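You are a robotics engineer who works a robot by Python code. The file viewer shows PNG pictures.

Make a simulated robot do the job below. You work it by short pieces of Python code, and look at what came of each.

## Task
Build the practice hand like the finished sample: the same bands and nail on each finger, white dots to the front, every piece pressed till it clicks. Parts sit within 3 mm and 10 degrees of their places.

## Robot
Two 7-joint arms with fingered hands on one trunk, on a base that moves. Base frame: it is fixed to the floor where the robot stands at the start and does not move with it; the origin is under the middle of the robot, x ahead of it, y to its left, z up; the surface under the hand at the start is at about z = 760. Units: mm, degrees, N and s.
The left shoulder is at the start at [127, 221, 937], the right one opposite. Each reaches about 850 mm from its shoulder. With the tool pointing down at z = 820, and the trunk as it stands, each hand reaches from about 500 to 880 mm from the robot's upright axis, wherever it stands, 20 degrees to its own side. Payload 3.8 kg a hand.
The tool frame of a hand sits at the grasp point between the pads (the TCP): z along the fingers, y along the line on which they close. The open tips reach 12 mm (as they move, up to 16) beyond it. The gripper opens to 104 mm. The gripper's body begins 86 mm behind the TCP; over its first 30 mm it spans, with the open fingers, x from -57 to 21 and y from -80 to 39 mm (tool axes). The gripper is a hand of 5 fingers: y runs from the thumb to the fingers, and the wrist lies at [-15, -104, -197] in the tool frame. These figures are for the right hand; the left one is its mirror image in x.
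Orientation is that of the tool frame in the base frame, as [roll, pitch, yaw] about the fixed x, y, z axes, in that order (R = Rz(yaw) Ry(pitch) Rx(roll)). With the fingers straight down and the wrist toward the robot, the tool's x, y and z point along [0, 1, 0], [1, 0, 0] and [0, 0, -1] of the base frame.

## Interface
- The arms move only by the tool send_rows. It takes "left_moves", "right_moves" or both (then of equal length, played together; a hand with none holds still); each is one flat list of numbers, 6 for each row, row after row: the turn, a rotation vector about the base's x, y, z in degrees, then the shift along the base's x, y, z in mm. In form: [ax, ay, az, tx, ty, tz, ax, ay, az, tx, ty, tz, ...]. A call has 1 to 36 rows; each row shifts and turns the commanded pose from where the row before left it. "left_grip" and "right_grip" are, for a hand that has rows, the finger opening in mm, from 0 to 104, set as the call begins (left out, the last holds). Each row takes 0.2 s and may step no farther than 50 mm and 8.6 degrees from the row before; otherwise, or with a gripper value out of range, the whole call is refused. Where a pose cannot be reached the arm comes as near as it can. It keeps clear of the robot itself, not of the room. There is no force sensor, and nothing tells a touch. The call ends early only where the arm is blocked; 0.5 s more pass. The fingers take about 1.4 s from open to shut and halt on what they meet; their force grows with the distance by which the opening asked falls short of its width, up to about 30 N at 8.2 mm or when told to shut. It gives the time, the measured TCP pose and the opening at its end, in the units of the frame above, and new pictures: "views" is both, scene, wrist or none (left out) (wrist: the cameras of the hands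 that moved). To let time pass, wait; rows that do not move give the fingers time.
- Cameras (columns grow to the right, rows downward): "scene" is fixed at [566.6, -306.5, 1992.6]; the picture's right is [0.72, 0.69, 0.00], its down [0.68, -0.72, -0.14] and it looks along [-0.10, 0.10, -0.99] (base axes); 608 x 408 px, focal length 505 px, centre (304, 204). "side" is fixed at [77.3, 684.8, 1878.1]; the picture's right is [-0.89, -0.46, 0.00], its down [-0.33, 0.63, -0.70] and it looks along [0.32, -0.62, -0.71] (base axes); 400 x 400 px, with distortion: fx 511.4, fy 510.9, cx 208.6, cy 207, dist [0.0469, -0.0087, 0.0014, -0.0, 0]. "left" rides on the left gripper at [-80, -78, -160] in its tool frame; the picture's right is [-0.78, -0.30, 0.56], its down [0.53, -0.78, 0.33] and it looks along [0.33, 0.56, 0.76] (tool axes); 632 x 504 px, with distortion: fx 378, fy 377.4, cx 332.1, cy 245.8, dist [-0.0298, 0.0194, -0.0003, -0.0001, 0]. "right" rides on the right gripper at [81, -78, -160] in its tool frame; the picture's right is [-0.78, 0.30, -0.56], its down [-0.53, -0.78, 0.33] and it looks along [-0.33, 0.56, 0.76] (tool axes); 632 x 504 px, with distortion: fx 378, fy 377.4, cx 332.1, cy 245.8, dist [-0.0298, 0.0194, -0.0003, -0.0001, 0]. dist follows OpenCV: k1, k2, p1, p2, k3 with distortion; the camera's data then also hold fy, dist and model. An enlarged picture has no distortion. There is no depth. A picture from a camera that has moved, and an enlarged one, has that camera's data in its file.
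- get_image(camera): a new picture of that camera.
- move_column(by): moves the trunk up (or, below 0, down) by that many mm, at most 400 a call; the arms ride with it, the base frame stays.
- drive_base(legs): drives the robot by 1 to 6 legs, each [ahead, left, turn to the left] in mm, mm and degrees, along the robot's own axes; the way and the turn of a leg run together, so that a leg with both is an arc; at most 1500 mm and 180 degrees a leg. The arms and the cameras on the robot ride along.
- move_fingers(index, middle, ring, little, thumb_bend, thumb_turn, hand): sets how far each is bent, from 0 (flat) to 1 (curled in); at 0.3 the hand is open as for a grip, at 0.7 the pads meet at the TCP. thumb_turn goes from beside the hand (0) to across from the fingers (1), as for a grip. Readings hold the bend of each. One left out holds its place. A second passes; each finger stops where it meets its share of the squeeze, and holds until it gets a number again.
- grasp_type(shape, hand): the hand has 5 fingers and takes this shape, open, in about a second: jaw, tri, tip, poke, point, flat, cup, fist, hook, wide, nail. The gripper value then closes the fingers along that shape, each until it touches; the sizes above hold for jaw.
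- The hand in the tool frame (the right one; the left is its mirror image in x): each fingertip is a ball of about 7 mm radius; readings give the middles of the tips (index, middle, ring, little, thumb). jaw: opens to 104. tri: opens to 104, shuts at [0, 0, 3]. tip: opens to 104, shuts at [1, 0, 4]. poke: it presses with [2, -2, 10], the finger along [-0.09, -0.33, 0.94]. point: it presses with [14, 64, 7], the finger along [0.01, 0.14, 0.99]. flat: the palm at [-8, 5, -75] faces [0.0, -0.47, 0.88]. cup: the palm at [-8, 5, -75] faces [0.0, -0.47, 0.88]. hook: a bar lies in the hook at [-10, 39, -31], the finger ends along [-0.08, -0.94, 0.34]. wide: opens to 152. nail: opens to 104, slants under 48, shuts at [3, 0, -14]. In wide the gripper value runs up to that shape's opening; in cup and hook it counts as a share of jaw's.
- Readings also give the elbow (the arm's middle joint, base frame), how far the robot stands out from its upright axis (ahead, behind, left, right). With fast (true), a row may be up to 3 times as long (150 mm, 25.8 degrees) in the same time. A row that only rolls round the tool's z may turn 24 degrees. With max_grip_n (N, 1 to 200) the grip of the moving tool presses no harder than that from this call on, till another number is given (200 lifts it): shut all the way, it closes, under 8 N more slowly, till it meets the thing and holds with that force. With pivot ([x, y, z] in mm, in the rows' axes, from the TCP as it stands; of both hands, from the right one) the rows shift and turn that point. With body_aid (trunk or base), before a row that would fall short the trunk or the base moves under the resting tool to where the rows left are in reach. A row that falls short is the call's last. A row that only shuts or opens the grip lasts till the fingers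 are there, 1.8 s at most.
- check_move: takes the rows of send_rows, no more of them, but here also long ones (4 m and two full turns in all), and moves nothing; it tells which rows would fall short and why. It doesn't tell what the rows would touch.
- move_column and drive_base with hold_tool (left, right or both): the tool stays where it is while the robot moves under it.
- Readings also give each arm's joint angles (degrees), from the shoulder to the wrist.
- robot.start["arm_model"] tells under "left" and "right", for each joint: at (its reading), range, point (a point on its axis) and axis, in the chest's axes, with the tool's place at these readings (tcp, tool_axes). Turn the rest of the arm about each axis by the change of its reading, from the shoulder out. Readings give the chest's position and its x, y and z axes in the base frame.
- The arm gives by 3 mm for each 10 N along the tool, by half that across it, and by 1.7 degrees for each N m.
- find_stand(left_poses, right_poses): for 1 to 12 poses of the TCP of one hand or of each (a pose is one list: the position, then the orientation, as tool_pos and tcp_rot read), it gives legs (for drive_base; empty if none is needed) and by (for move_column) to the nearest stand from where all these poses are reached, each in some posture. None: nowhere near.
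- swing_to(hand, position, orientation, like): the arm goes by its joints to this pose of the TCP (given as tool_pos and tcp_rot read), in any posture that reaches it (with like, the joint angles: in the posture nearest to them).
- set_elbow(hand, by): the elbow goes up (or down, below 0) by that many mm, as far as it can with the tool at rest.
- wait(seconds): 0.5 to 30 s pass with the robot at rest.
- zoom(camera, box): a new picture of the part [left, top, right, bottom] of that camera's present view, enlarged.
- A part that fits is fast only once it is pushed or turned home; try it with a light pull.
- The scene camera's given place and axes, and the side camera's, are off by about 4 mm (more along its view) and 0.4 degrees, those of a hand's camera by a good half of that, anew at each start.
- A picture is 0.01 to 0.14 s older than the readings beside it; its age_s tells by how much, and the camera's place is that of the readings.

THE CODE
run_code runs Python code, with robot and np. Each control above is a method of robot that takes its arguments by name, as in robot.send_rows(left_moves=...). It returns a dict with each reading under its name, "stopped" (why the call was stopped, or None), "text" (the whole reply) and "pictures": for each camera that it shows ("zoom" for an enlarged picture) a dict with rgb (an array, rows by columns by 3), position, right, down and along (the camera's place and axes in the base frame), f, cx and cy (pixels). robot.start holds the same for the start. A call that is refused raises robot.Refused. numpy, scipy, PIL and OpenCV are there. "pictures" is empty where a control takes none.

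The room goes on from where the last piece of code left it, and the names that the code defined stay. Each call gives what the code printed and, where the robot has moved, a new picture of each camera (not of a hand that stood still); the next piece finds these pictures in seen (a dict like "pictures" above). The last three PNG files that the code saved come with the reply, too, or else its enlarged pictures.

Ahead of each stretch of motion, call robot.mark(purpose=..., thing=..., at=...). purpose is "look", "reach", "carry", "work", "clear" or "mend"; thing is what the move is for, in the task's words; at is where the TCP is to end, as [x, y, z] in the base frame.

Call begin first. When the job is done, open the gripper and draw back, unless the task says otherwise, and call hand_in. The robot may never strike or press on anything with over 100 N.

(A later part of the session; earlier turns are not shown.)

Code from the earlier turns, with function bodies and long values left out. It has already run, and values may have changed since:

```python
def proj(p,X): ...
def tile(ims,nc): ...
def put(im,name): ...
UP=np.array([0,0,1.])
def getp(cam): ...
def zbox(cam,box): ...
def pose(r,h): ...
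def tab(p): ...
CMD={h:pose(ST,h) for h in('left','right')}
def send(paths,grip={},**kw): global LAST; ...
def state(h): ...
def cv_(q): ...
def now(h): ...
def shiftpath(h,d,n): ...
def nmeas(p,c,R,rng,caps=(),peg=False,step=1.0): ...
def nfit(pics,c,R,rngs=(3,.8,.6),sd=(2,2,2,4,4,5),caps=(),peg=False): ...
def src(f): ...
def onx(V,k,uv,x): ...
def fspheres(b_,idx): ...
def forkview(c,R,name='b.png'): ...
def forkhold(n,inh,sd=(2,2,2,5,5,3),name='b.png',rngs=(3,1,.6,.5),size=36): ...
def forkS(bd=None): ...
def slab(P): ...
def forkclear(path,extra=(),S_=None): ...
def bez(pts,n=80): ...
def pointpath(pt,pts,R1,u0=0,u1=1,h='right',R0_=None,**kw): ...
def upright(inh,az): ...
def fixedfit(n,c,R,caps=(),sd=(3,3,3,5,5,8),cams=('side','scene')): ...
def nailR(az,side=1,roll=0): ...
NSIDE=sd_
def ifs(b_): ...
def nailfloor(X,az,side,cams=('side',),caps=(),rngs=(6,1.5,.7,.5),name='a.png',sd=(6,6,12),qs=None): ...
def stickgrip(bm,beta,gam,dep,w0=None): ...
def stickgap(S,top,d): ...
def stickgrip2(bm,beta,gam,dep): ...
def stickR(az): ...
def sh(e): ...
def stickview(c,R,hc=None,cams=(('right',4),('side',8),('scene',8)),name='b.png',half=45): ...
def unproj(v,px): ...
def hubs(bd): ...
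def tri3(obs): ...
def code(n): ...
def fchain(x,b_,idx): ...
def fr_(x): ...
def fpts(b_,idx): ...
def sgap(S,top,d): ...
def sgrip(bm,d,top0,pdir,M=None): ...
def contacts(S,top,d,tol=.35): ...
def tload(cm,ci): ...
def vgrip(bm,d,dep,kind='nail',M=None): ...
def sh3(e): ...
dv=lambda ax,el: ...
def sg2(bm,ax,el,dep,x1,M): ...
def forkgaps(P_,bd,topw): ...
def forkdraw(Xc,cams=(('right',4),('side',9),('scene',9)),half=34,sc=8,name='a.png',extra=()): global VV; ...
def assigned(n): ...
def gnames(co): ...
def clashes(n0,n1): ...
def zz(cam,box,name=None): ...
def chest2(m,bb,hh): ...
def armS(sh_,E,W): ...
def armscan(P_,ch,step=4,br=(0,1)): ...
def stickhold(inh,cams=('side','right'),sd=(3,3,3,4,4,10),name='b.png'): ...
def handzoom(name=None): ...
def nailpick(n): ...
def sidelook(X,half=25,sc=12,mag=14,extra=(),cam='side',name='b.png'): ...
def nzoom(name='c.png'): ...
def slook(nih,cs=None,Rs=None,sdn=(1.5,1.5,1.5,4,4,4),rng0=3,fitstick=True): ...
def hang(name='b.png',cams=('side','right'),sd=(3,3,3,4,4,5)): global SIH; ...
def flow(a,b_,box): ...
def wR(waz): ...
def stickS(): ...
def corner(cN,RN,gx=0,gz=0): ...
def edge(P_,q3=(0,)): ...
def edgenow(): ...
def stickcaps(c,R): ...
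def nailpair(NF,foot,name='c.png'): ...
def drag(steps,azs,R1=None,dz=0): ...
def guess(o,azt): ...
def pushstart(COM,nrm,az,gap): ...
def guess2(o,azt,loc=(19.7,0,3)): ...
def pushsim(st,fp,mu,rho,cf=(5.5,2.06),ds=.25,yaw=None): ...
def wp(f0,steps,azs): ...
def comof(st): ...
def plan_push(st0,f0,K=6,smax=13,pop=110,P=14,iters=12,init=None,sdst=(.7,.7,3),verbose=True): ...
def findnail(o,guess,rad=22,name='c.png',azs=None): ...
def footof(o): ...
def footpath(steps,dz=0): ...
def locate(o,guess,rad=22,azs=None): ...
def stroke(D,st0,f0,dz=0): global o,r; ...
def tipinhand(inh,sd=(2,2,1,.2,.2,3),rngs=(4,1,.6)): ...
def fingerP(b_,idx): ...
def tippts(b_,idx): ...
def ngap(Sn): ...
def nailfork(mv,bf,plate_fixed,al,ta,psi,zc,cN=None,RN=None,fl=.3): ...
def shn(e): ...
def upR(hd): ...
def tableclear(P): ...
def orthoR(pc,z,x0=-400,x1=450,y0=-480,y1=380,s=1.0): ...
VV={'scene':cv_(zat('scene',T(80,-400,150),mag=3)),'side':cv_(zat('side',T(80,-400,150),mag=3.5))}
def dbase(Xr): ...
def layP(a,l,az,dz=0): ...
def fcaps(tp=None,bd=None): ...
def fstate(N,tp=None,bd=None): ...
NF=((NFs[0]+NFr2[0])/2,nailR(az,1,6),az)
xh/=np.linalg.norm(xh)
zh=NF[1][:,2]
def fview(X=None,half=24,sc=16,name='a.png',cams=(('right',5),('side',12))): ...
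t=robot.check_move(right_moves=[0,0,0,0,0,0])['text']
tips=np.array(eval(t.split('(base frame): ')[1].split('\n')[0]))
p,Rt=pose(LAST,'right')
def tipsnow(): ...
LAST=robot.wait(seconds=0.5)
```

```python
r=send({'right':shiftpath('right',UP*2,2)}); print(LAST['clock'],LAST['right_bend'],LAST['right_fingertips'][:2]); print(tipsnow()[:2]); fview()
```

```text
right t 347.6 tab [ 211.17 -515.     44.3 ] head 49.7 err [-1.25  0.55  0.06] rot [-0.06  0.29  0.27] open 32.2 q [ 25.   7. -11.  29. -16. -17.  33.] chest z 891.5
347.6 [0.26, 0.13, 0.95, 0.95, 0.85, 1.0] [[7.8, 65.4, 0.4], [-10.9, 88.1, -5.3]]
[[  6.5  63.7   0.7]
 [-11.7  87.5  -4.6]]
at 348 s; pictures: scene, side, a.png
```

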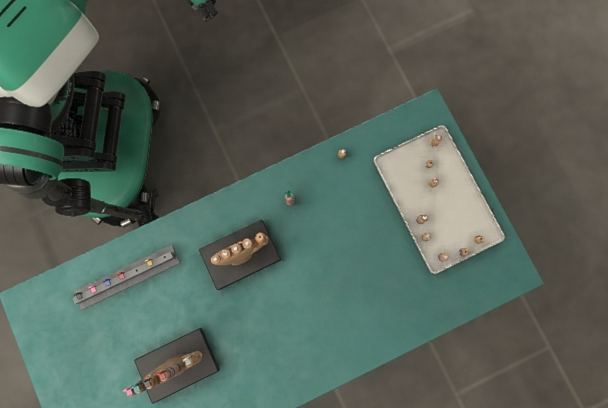

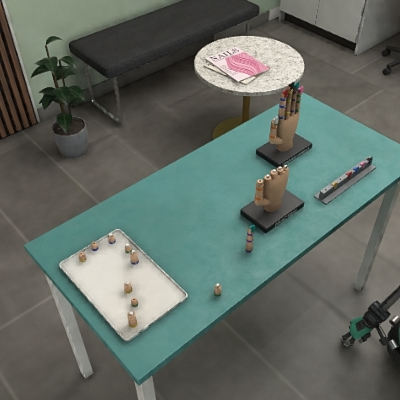

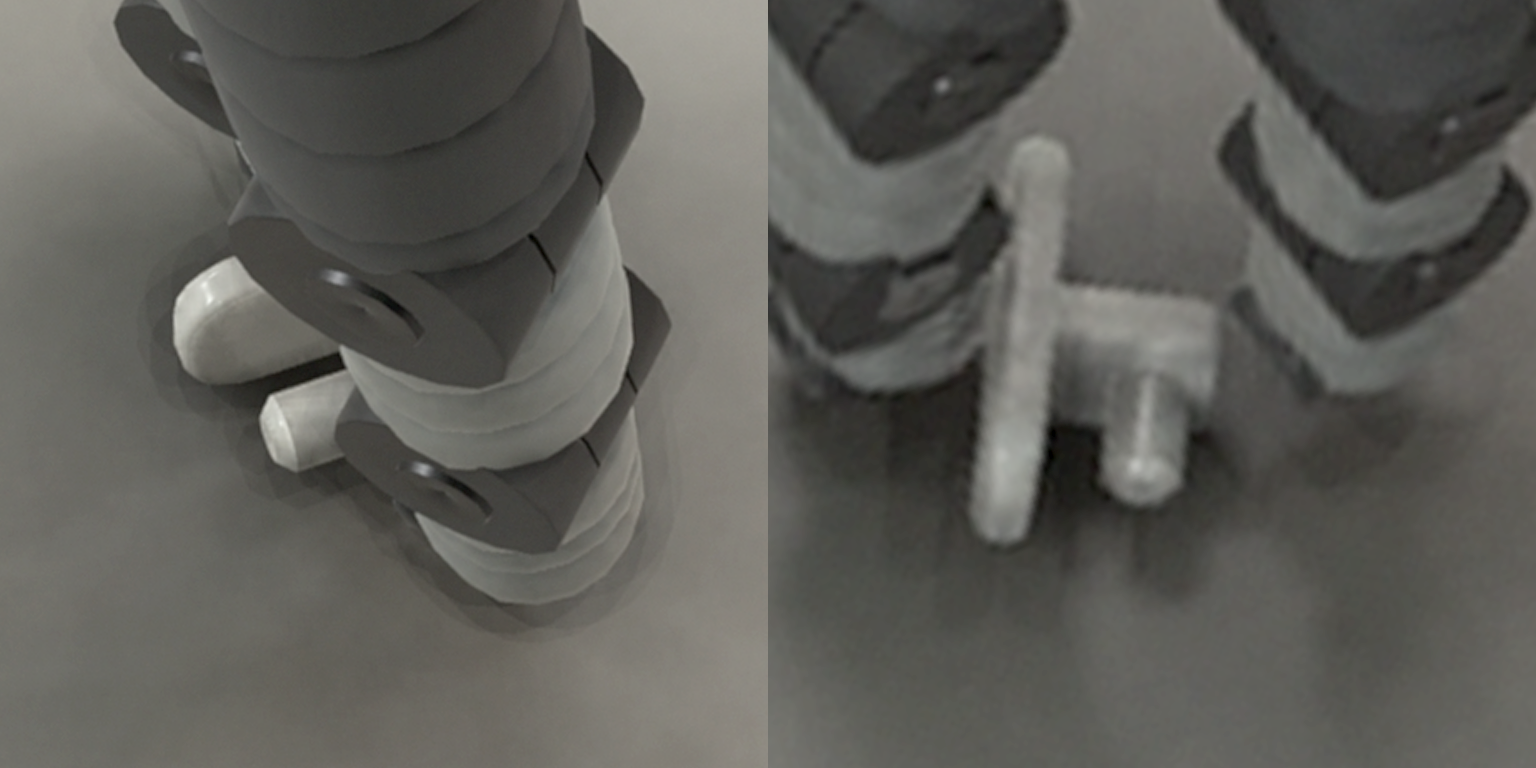

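```python
def fcaps(tp=None,bd=None,m=1.0):
    p,Rt=tp or now('right'); bd=bd or LAST['right_bend']; S_=np.r_[fspheres(bd[0],1),fspheres(bd[1],0)]; return [(p+Rt@(s[:3]+[.6,.8,.6]),s[3]+m) for s in S_]
NFs=nailfloor(NF[0],NF[2],NSIDE,cams=('side',),caps=fcaps(m=0),rngs=(2,1.2,.7,.5),name='e.png',sd=(2,2,3))
NFr2=nailfloor(NF[0],NF[2],NSIDE,cams=('right',),caps=fcaps(m=2),rngs=(2.5,1.2,.7,.5),name='d.png',sd=(3,3,1))
fstate(NFs); fstate(NFr2)
p,Rt=now('right'); print(tab(p),tab(pose(LAST,'right')[0]),tab(CMD['right'][0])); forkdraw(NF[0],cams=(('right',4),('side',10)),half=28,sc=13)
```

```text
nail [ 253.4  -460.97    5.75] long axis az (table) -73.4 plate toward [0.95 0.28 0.1 ]
nail [ 252.3  -461.12    5.75] long axis az (table) -72.1 plate toward [0.95 0.31 0.1 ]
   index ball in nail axes [-11.8   6.1   3.7] height 10.6 gap -0.7 at [-3.9  4.7  2.5] part 20.0
   middle ball in nail axes [16.   1.6  3. ] height 9.0 gap -0.8 at [9.8 1.6 3. ] part 2.0
   index ball in nail axes [-10.8   6.    3.6] height 10.6 gap -0.7 at [-2.9  4.6  2.6] part 20.0
   middle ball in nail axes [17.   1.5  3.5] height 9.0 gap 0.2 at [9.8 1.5 3.5] part 2.0
[ 210.78 -515.94   44.63] [ 211.17 -515.     44.3 ] [ 212.42 -515.55   44.24]
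[0.26, 0.13, 0.95, 0.95, 0.85, 1.0] [[7.8, 65.4, 0.4], [-10.9, 88.1, -5.3]] model [ 6.6 65.6  1.7] [-9.6 87.5 -5.5]
at 348 s; pictures: e.png, d.png, a.png
```

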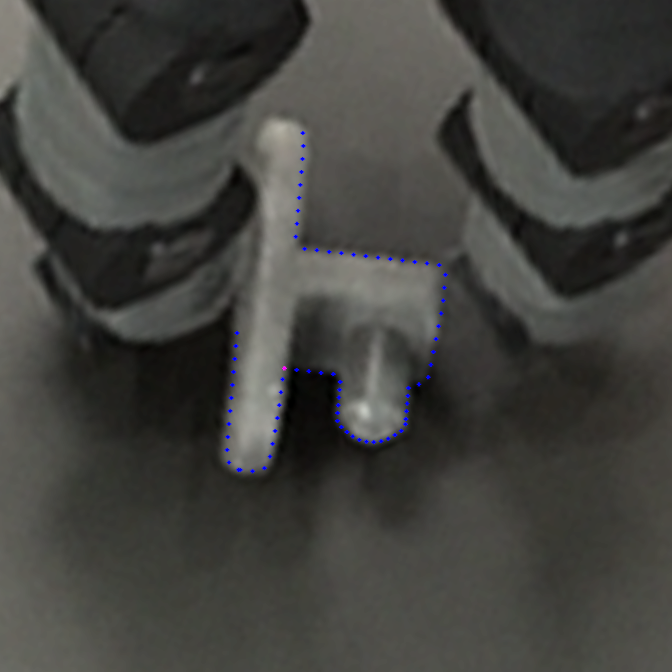

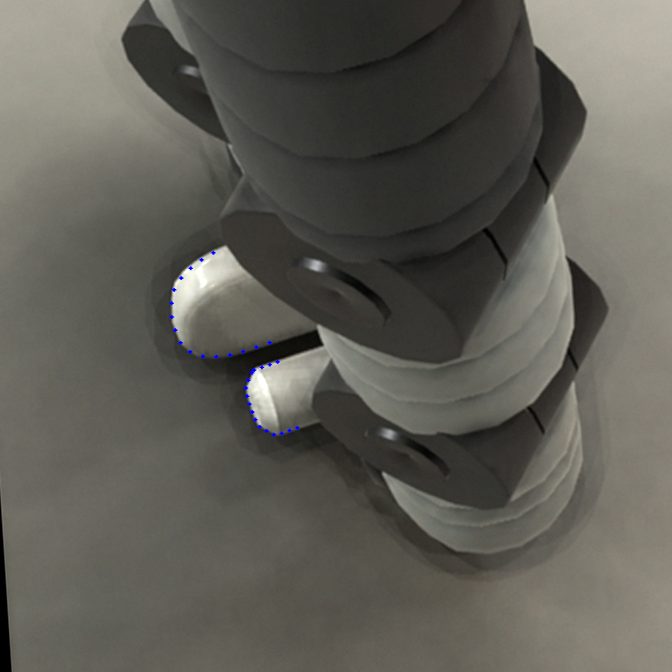

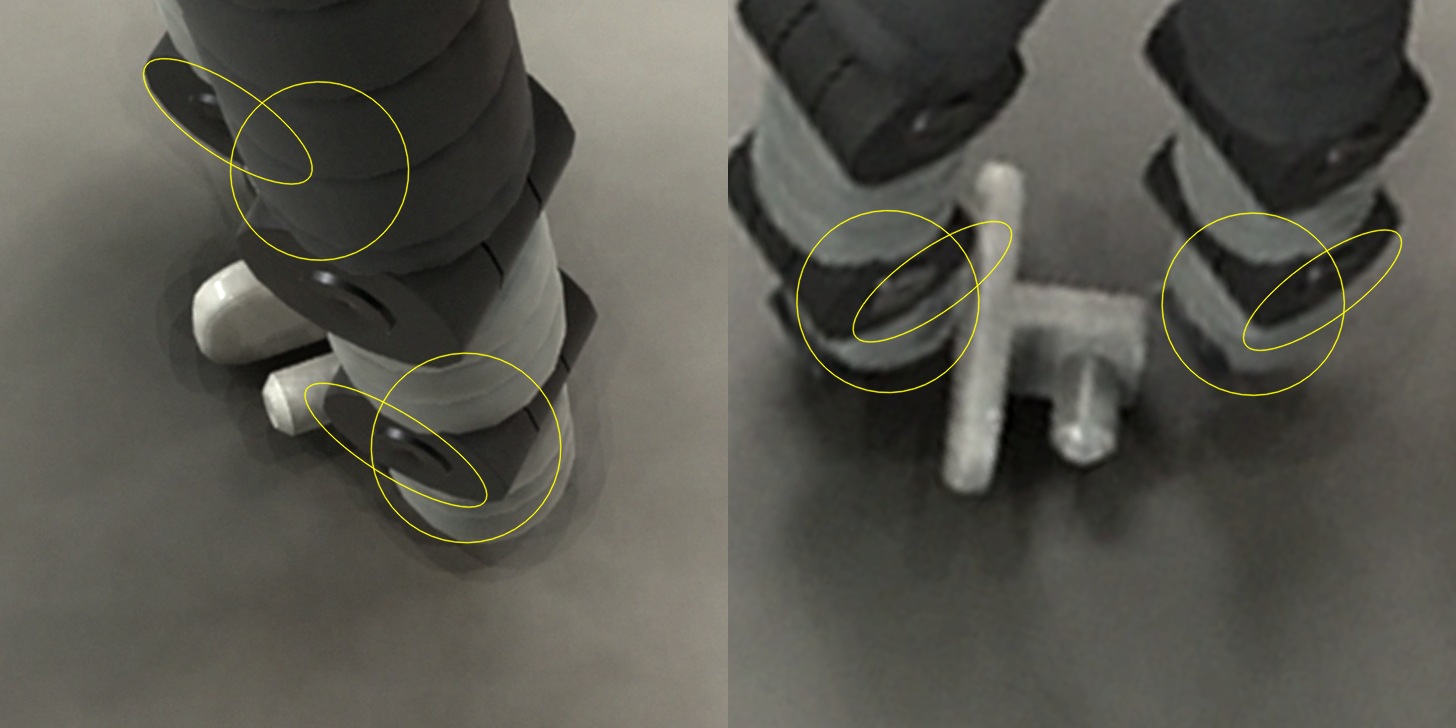

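```python
def relpt(obs,Ns):
    A=np.zeros((3,3));B=np.zeros(3);rs=[]
    for cam,px in obs.items():
        o,d=unproj(VV[cam],px); o=o-Ns[cam][0]; M=np.eye(3)-np.outer(d,d); A+=M;B+=M@o; rs.append((M,o))
    X=np.linalg.solve(A,B); return X,[round(float(np.linalg.norm(M@(X-o))),1) for M,o in rs]
Hh=np.c_[xh,UP,zh]; Ns=dict(right=NFr2,side=NFs); P=fingerP(.26,1)+[.6,.8,.6]
for nm,obs,Pm in(('DIP',dict(right=(408,450),side=(1314-728,277)),P[2]+[6.9,0,0]),('PIP',dict(right=(340,300),side=(1342-728,155)),P[1]+[7.5,0,0])):
    X,e=relpt(obs,Ns); print(nm,'x,height,z',(Hh.T@X+[0,5.75,0]).round(1),e,'model',(Hh.T@(p+Rt@Pm-NF[0])+[0,5.75,0]).round(1))
print('model ball',(Hh.T@(p+Rt@P[3]-NF[0])+[0,5.75,0]).round(1))
fview(half=20,sc=22,X=NF[0]-xh*9+UP*10)
```

```text
DIP x,height,z [-17.5  25.6  -3.5] [0.2, 0.2] model [-17.9  25.6  -5. ]
PIP x,height,z [-19.8  51.6  -9.2] [0.1, 0.1] model [-20.8  50.8  -9.7]
model ball [-12.2  10.6   3.2]
at 348 s; pictures: a.png
```

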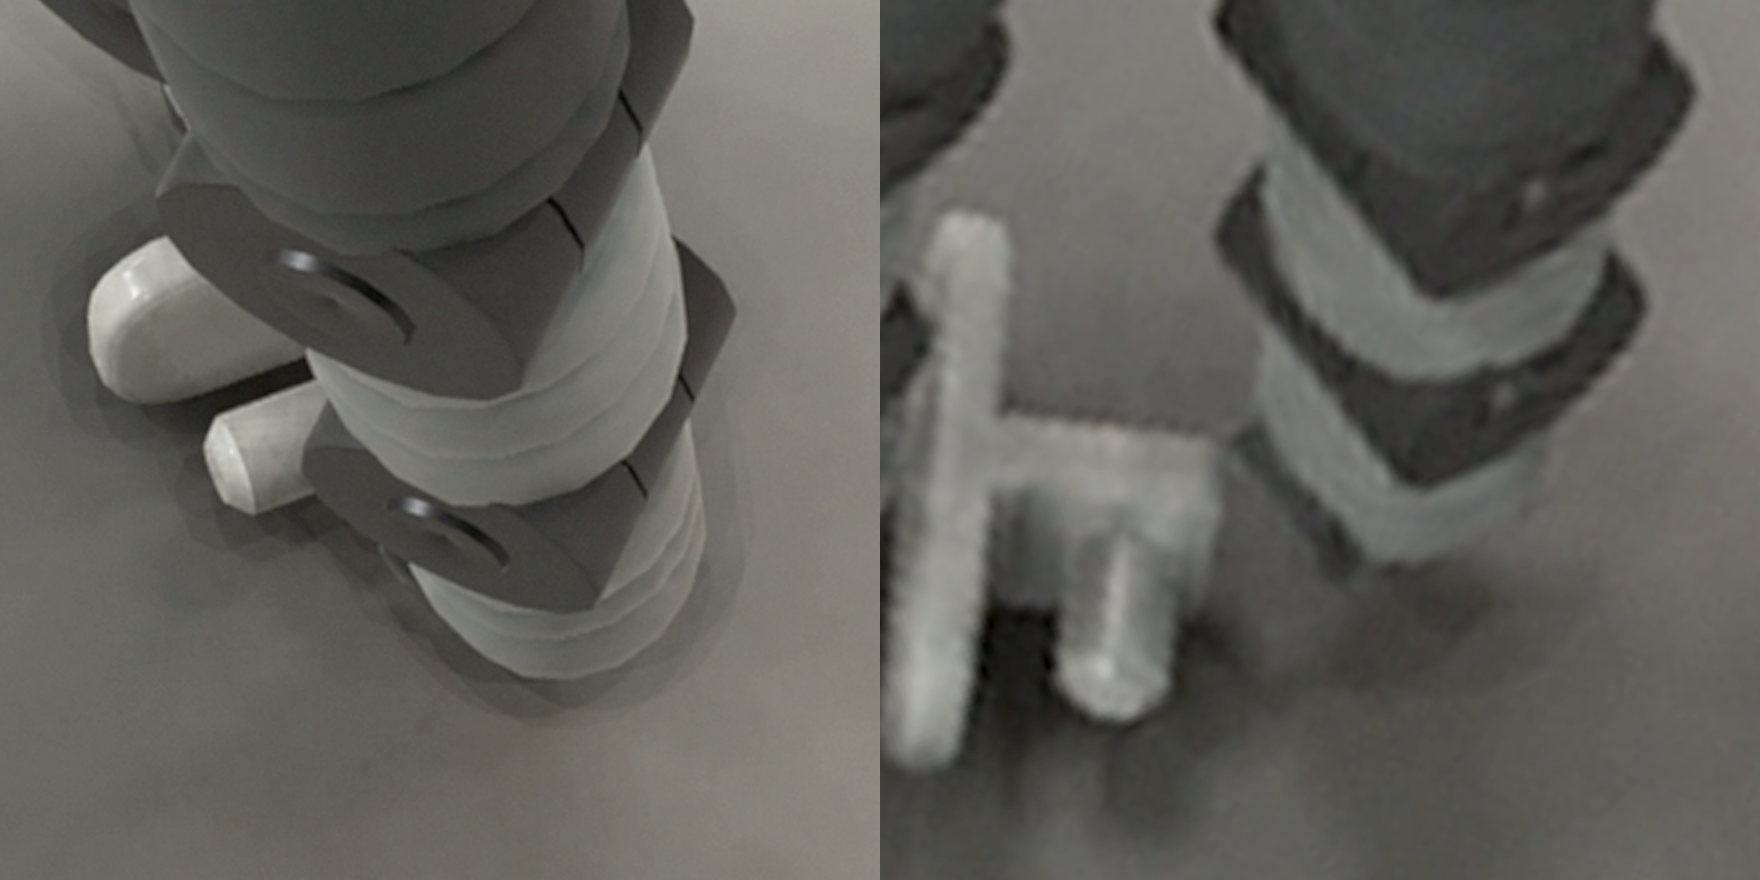

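```python
LAST=robot.move_fingers(middle=0.105,hand='right'); print(LAST['clock'],LAST['right_bend'],LAST['right_fingertips'][:2])
r=send({'right':shiftpath('right',-zh*2.7-xh*0.6,2)}); print(LAST['right_bend'],LAST['right_fingertips'][:2]); fview()
```

```text
348.5 [0.26, 0.1, 0.95, 0.95, 0.85, 1.0] [[7.8, 65.4, 0.4], [-12.5, 92.5, -7.1]]
right t 349.5 tab [ 210.68 -514.55   44.  ] head 49.7 err [-0.38 -1.41 -0.24] rot [-0.06  0.29  0.27] open 32.2 q [ 26.   7. -11.  29. -16. -17.  33.] chest z 891.5
[0.26, 0.1, 0.95, 0.95, 0.85, 1.0] [[7.8, 65.4, 0.4], [-12.5, 92.5, -7.1]]
at 349 s; pictures: scene, side, a.png
```

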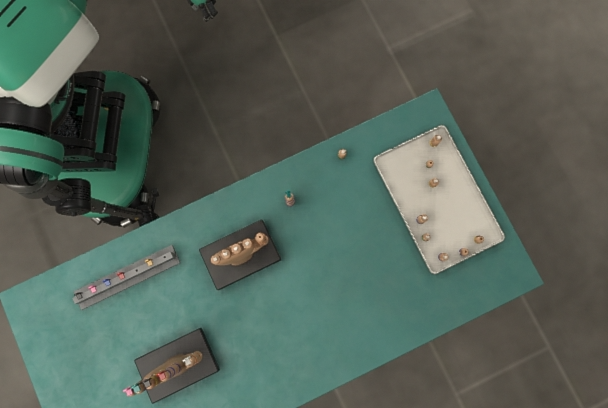

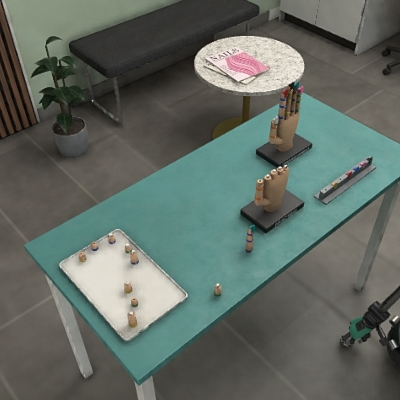

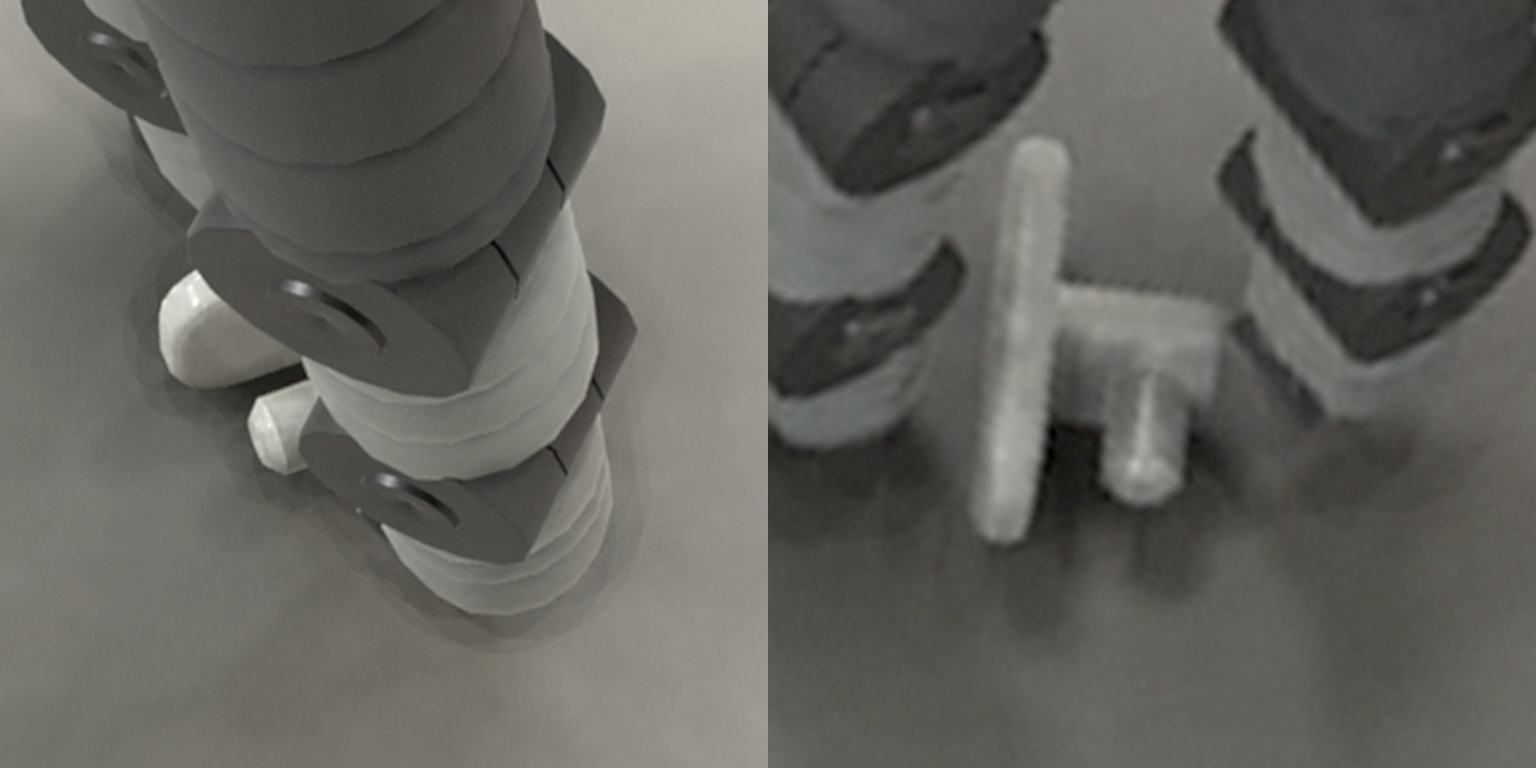

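```python
LAST=robot.move_fingers(middle=0.155,hand='right'); print(LAST['clock'],LAST['right_bend'],LAST['right_fingertips'][:2]); state('right'); print(tipsnow()[:2]); fview()
```

```text
350.7 [0.25, 0.15, 0.95, 0.95, 0.85, 1.0] [[7.2, 65.3, 0.4], [-11.7, 83.7, -2.7]]
right t 350.7 tab [ 210.48 -514.3    44.  ] head 49.7 err [-0.58 -1.16 -0.24] rot [-0.06  0.29  0.27] open 32.7 q [ 25.   7. -11.  29. -16. -17.  33.] chest z 891.5
[[  7.4  65.5  -0.8]
 [-10.6  84.2  -3.3]]
at 351 s; pictures: scene, side, a.png
```

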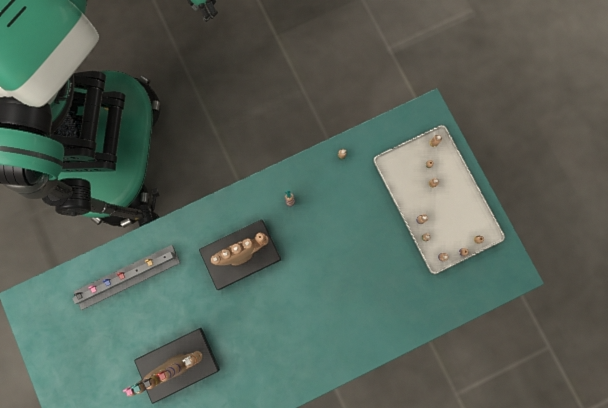

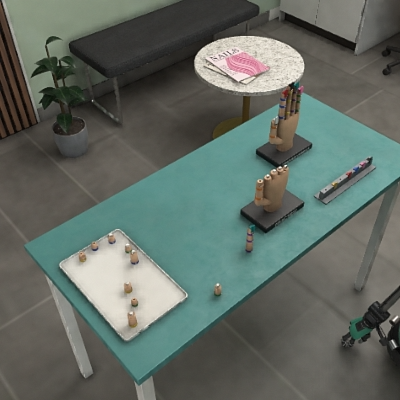

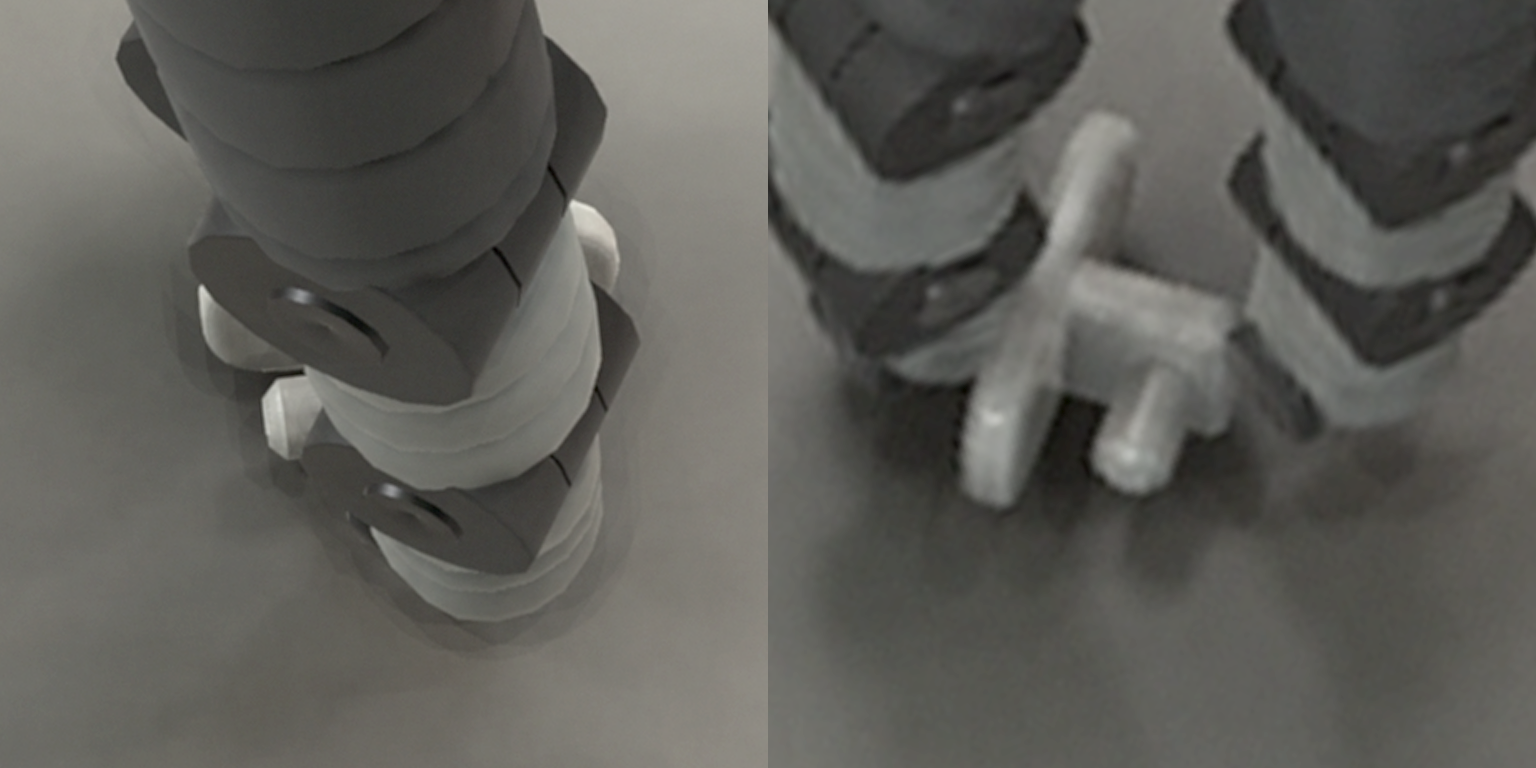

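```python
NZ=[]
def fz(name='b.png'):
    q=zbox('right',[335,160,415,224]); NZ.append((LAST['clock'],np.clip(255*(q['rgb']/255.)**.7*1.1,0,255).astype(np.uint8))); put(tile([i for t,i in NZ[-3:]],3),name); print([t for t,i in NZ[-3:]],LAST['right_bend'][:2],LAST['right_fingertips'][:2])
fz()
robot.mark(purpose='mend',thing='white nail (lift it from the floor)',at=[float(x) for x in CMD['right'][0]+UP*12])
s=CMD['right']; r=send({'right':[(s[0]+UP*z,s[1]) for z in(1.5,4,8,12)]}); fz(); fview(X=NF[0]+UP*12,half=26,sc=14)
```

```text
[350.7] [0.25, 0.15] [[7.2, 65.3, 0.4], [-11.7, 83.7, -2.7]]
right t 352.0 tab [ 209.54 -513.8    56.5 ] head 49.7 err [-1.52 -0.66  0.26] rot [-0.06  0.29  0.27] open 33.9 q [ 20.   8. -12.  40. -12. -23.  30.] chest z 891.5
[350.7, 352.0] [0.24, 0.14] [[6.2, 66.1, 0.5], [-11.1, 85.9, -3.4]]
at 354 s; pictures: scene, right, side, b.png, a.png
```

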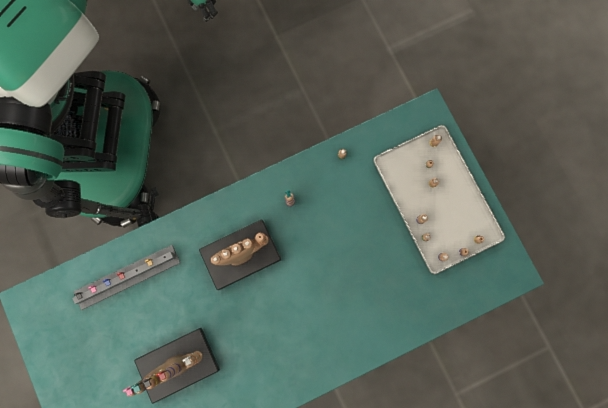

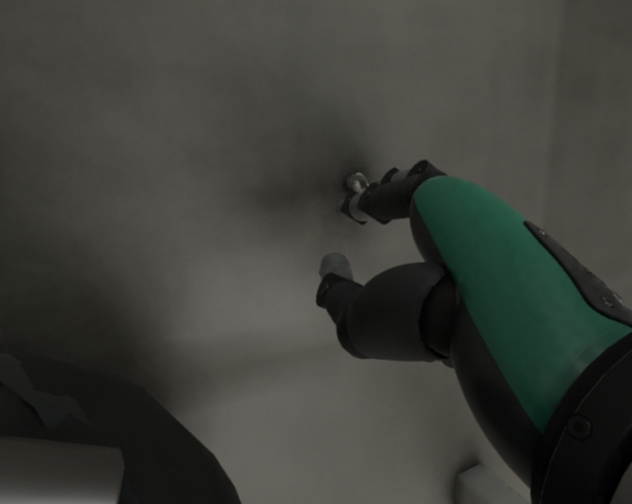

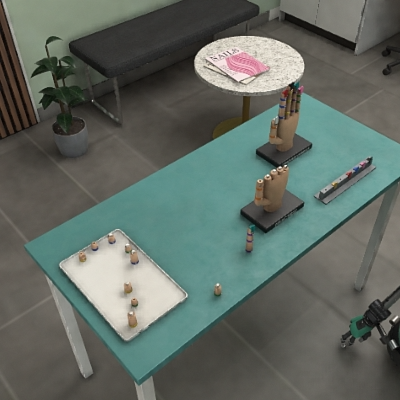

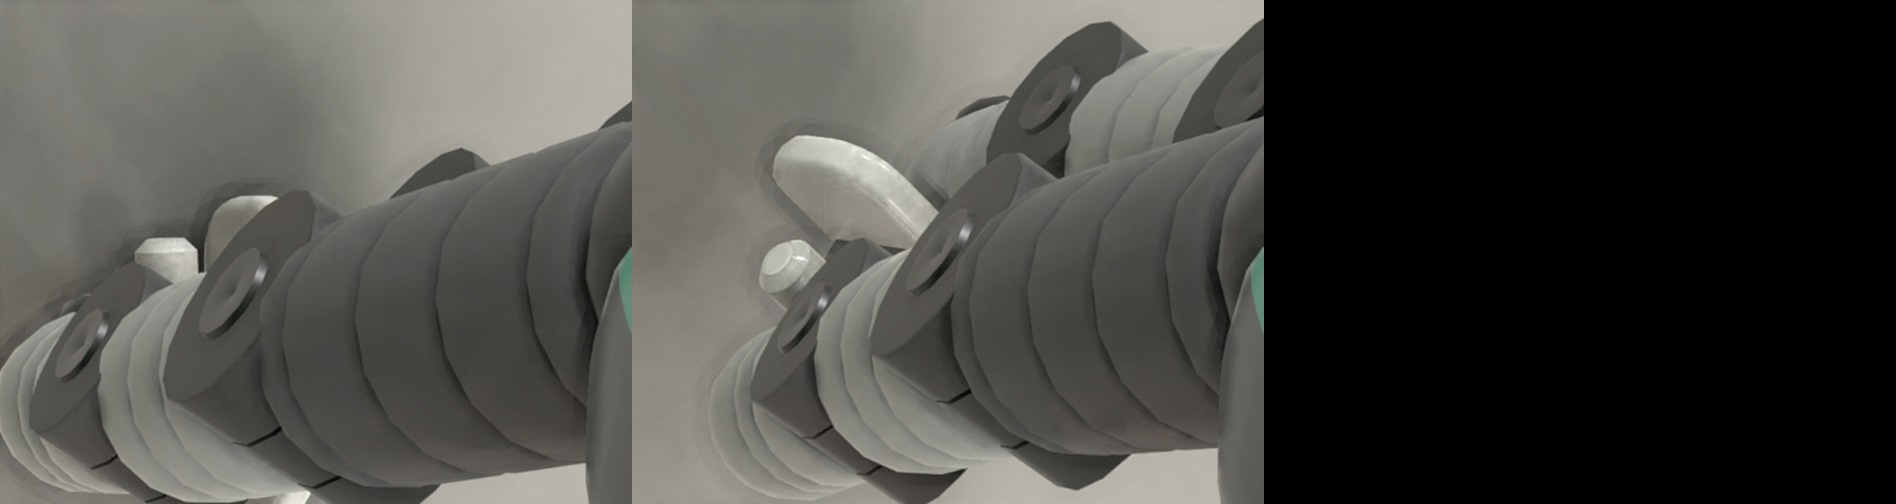

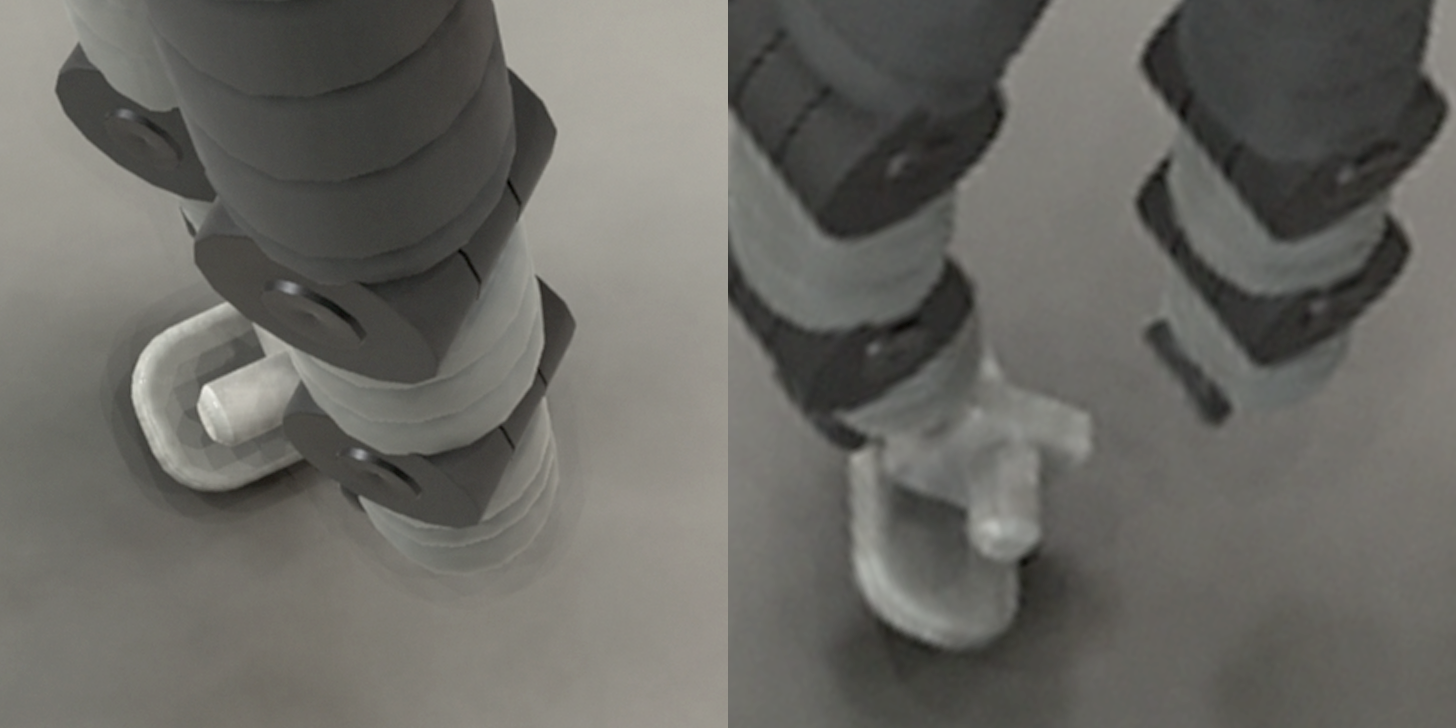

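```python
print(tipsnow()[:2]); fz()
q=getp('right'); pc=cv_(q); p,Rt=now('right')
for x in(.06,.08,.105,.13,.155): 
    P=fingerP(x,0)+[.6,.8,.6]; u=proj(pc,p+Rt@(P[2]+[6.9,0,0])); print(x,u.round(1),((u-[335,160])*7.9).round())
fview(X=NF[0]+UP*6,half=30,sc=13)
print(robot.start.keys())
```

```text
[[ 6.  67.2  0.2]
 [-7.3 87.5 -6.2]]
[350.7, 352.0, 352.0] [0.24, 0.14] [[6.2, 66.1, 0.5], [-11.1, 85.9, -3.4]]
0.06 [396.6 173. ] [486. 103.]
0.08 [394.3 176. ] [469. 126.]
0.105 [391.6 179.7] [447. 156.]
0.13 [389.  183.5] [426. 186.]
0.155 [386.4 187.2] [406. 215.]
dict_keys(['stopped', 'text', 'clock', 'left_tool_pos', 'left_tcp_rot', 'left_opening', 'left_shape', 'left_bend', 'left_fingertips', 'left_joint angles', 'left_elbow', 'right_tool_pos', 'right_tcp_rot', 'right_opening', 'right_shape', 'right_bend', 'right_fingertips', 'right_joint angles', 'right_elbow', 'trunk travel left (down, up)', 'robot x, y, heading', 'stands out', 'chest position', 'chest axes', 'pictures', 'arm_model'])
at 360 s; pictures: scene, side, b.png, a.png
```

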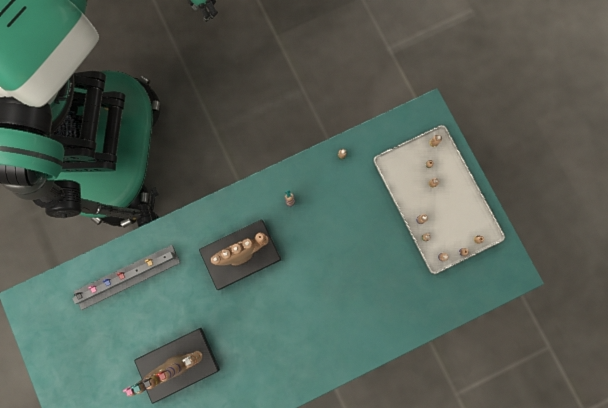

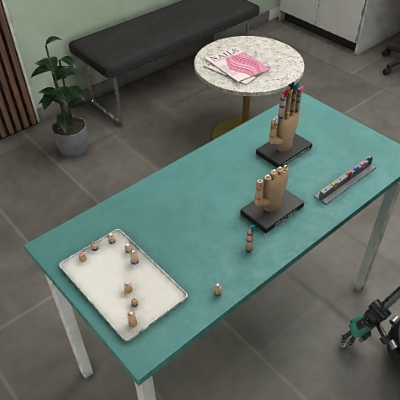

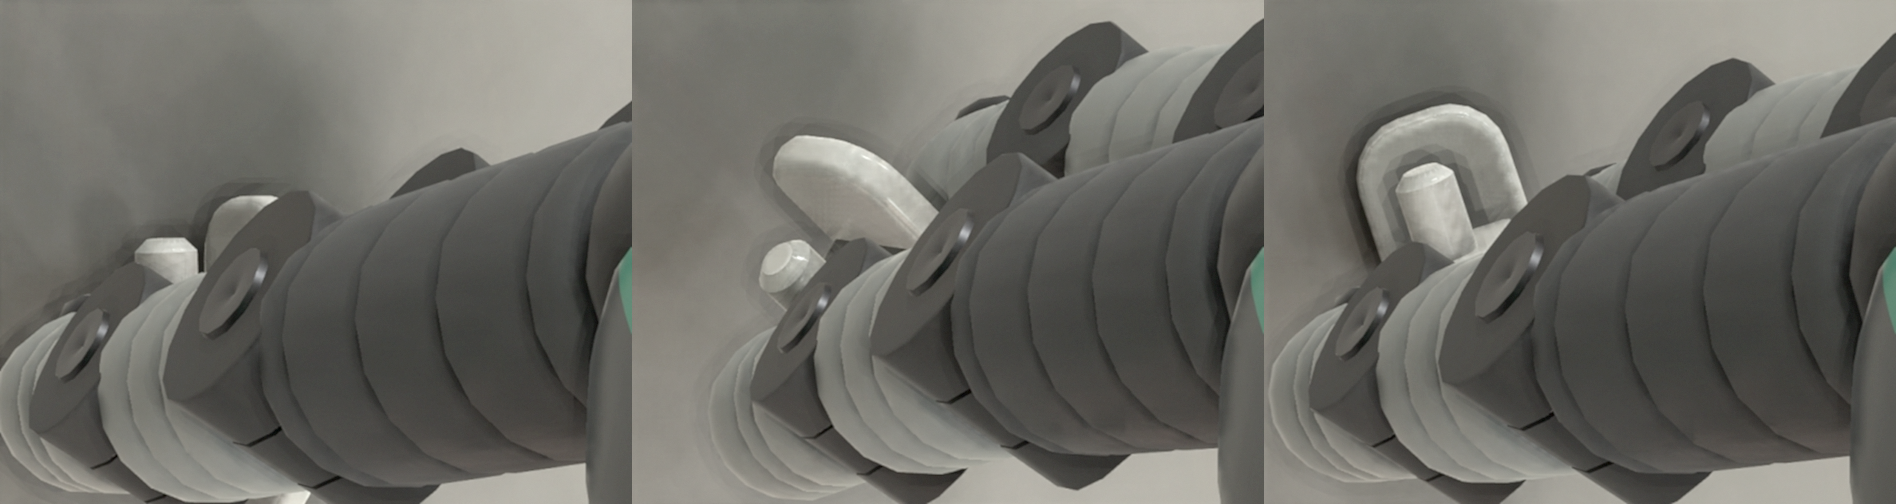

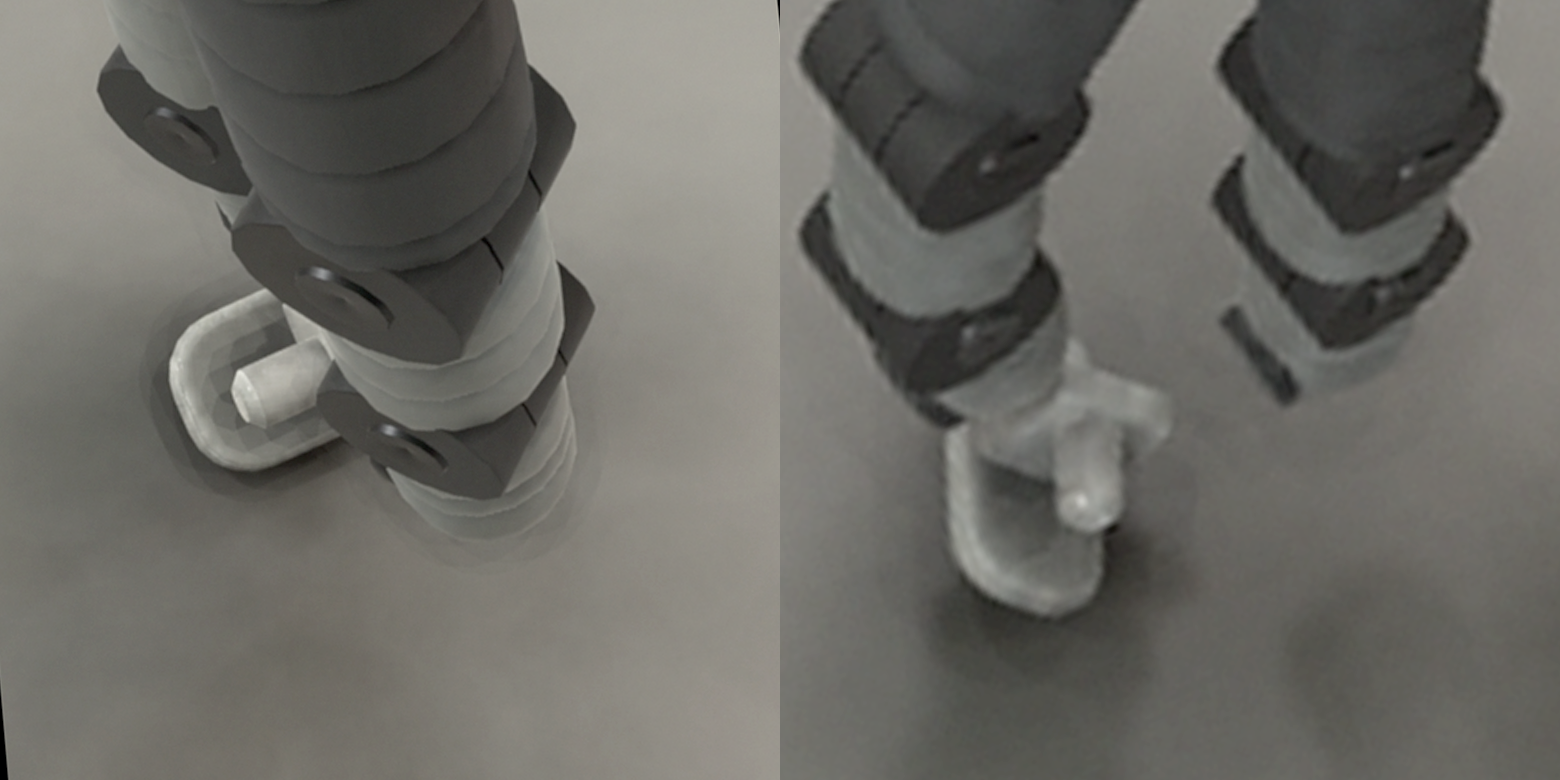

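```python
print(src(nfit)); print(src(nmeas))
for nm,o_ in(('peg end',dict(right=(245,398),side=(1085-780,505))),('plate low end',dict(right=(183,405),side=(1020-780,600))),('peg root',dict(right=(325,362),side=(1085-780,430)))):
    X,e=relpt(o_,Ns); print(nm,(Hh.T@X+[0,5.75,0]).round(1),e)
p,Rt=now('right'); print('middle ball',(Hh.T@(p+Rt@(tipsnow()[1]+[.6,.8,.6])-NF[0])+[0,5.75,0]).round(1),'index',(Hh.T@(p+Rt@(tipsnow()[0]+[.6,.8,.6])-NF[0])+[0,5.75,0]).round(1))
```

```text
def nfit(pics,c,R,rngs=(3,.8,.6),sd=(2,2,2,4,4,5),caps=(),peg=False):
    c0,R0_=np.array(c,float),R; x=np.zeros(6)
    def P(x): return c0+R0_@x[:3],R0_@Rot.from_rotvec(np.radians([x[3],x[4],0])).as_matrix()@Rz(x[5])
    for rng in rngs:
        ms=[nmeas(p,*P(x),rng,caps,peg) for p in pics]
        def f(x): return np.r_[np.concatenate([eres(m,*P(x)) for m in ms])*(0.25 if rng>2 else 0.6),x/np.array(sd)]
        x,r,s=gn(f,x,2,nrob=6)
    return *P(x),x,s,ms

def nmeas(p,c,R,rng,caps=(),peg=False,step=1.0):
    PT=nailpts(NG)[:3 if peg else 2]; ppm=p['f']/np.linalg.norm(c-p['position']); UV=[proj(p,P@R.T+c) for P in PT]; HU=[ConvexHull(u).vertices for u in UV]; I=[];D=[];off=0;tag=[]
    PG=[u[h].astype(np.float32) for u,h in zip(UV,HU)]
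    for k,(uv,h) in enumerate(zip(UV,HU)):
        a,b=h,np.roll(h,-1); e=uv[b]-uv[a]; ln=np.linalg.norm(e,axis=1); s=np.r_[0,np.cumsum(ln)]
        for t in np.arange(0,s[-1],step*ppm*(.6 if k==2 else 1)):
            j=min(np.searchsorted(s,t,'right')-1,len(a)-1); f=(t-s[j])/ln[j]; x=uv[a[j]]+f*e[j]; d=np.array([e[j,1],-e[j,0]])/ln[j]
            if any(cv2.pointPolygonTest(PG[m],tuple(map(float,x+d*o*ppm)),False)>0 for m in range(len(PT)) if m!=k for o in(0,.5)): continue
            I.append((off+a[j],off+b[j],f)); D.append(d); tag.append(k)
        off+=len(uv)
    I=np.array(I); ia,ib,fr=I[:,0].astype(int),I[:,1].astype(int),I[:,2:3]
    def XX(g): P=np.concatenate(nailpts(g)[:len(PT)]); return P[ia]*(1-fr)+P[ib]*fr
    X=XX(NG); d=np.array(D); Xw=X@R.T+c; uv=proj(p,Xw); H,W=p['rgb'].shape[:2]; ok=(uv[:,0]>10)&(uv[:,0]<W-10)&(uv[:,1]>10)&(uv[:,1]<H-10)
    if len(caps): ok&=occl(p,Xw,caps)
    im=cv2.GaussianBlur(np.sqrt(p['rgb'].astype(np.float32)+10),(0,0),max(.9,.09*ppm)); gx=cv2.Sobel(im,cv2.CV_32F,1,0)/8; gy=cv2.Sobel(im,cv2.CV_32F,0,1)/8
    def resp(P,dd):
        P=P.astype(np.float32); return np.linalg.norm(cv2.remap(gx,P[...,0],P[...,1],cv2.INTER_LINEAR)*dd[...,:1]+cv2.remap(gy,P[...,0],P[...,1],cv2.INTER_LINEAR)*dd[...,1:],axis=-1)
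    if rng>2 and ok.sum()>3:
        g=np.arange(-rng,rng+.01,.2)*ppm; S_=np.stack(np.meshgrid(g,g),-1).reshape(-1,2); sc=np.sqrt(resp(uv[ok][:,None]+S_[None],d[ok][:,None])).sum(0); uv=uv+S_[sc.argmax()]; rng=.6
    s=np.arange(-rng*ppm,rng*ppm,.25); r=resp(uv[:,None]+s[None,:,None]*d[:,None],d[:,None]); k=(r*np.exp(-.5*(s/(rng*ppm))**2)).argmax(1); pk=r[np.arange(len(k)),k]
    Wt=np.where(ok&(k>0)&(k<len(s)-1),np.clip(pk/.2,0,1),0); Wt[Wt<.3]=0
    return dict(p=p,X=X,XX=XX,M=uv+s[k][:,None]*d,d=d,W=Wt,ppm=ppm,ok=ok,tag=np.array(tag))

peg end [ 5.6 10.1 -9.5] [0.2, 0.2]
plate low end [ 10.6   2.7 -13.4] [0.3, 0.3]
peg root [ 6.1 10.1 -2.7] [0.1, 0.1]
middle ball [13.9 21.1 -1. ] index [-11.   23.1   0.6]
at 364 s; pictures: scene, side
```

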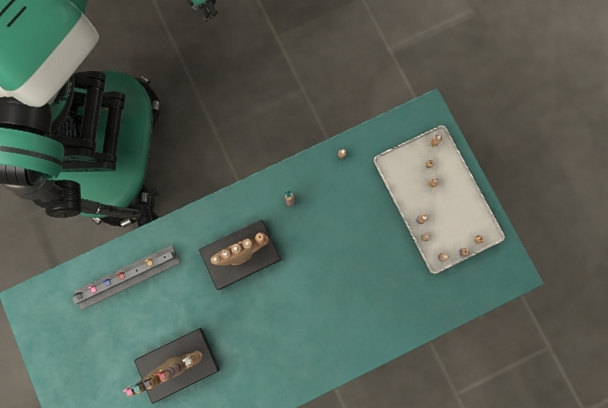

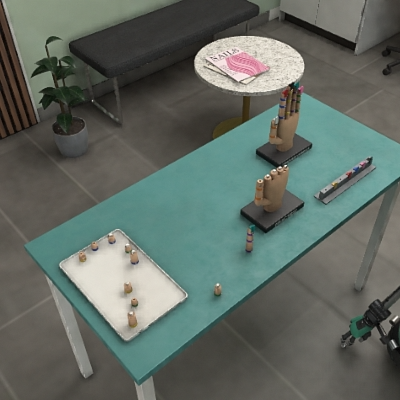

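```python
for i in range(2):
    LAST=robot.wait(seconds=0.5); state('right'); print(LAST['right_bend'],LAST['right_fingertips'][:2],tipsnow()[:2].tolist()); fz()
```

```text
right t 368.0 tab [ 209.6  -513.67   56.4 ] head 49.7 err [-1.46 -0.53  0.16] rot [-0.06  0.29  0.27] open 33.2 q [ 20.   8. -12.  40. -12. -22.  30.] chest z 891.5
[0.25, 0.13, 0.95, 0.95, 0.85, 1.0] [[6.2, 66.1, 0.5], [-7.7, 87.1, -6.1]] [[6.0, 67.0, 0.2], [-7.3, 87.3, -6.2]]
[352.0, 352.0, 368.0] [0.25, 0.13] [[6.2, 66.1, 0.5], [-7.7, 87.1, -6.1]]
right t 369.8 tab [ 209.6  -513.67   56.4 ] head 49.7 err [-1.46 -0.53  0.16] rot [-0.06  0.29  0.27] open 33.2 q [ 20.   8. -12.  40. -12. -22.  30.] chest z 891.5
[0.25, 0.13, 0.95, 0.95, 0.85, 1.0] [[6.2, 66.1, 0.5], [-7.7, 87.1, -6.1]] [[6.0, 67.0, 0.2], [-7.3, 87.3, -6.2]]
[352.0, 368.0, 369.8] [0.25, 0.13] [[6.2, 66.1, 0.5], [-7.7, 87.1, -6.1]]
at 371 s; pictures: scene, side, b.png
```

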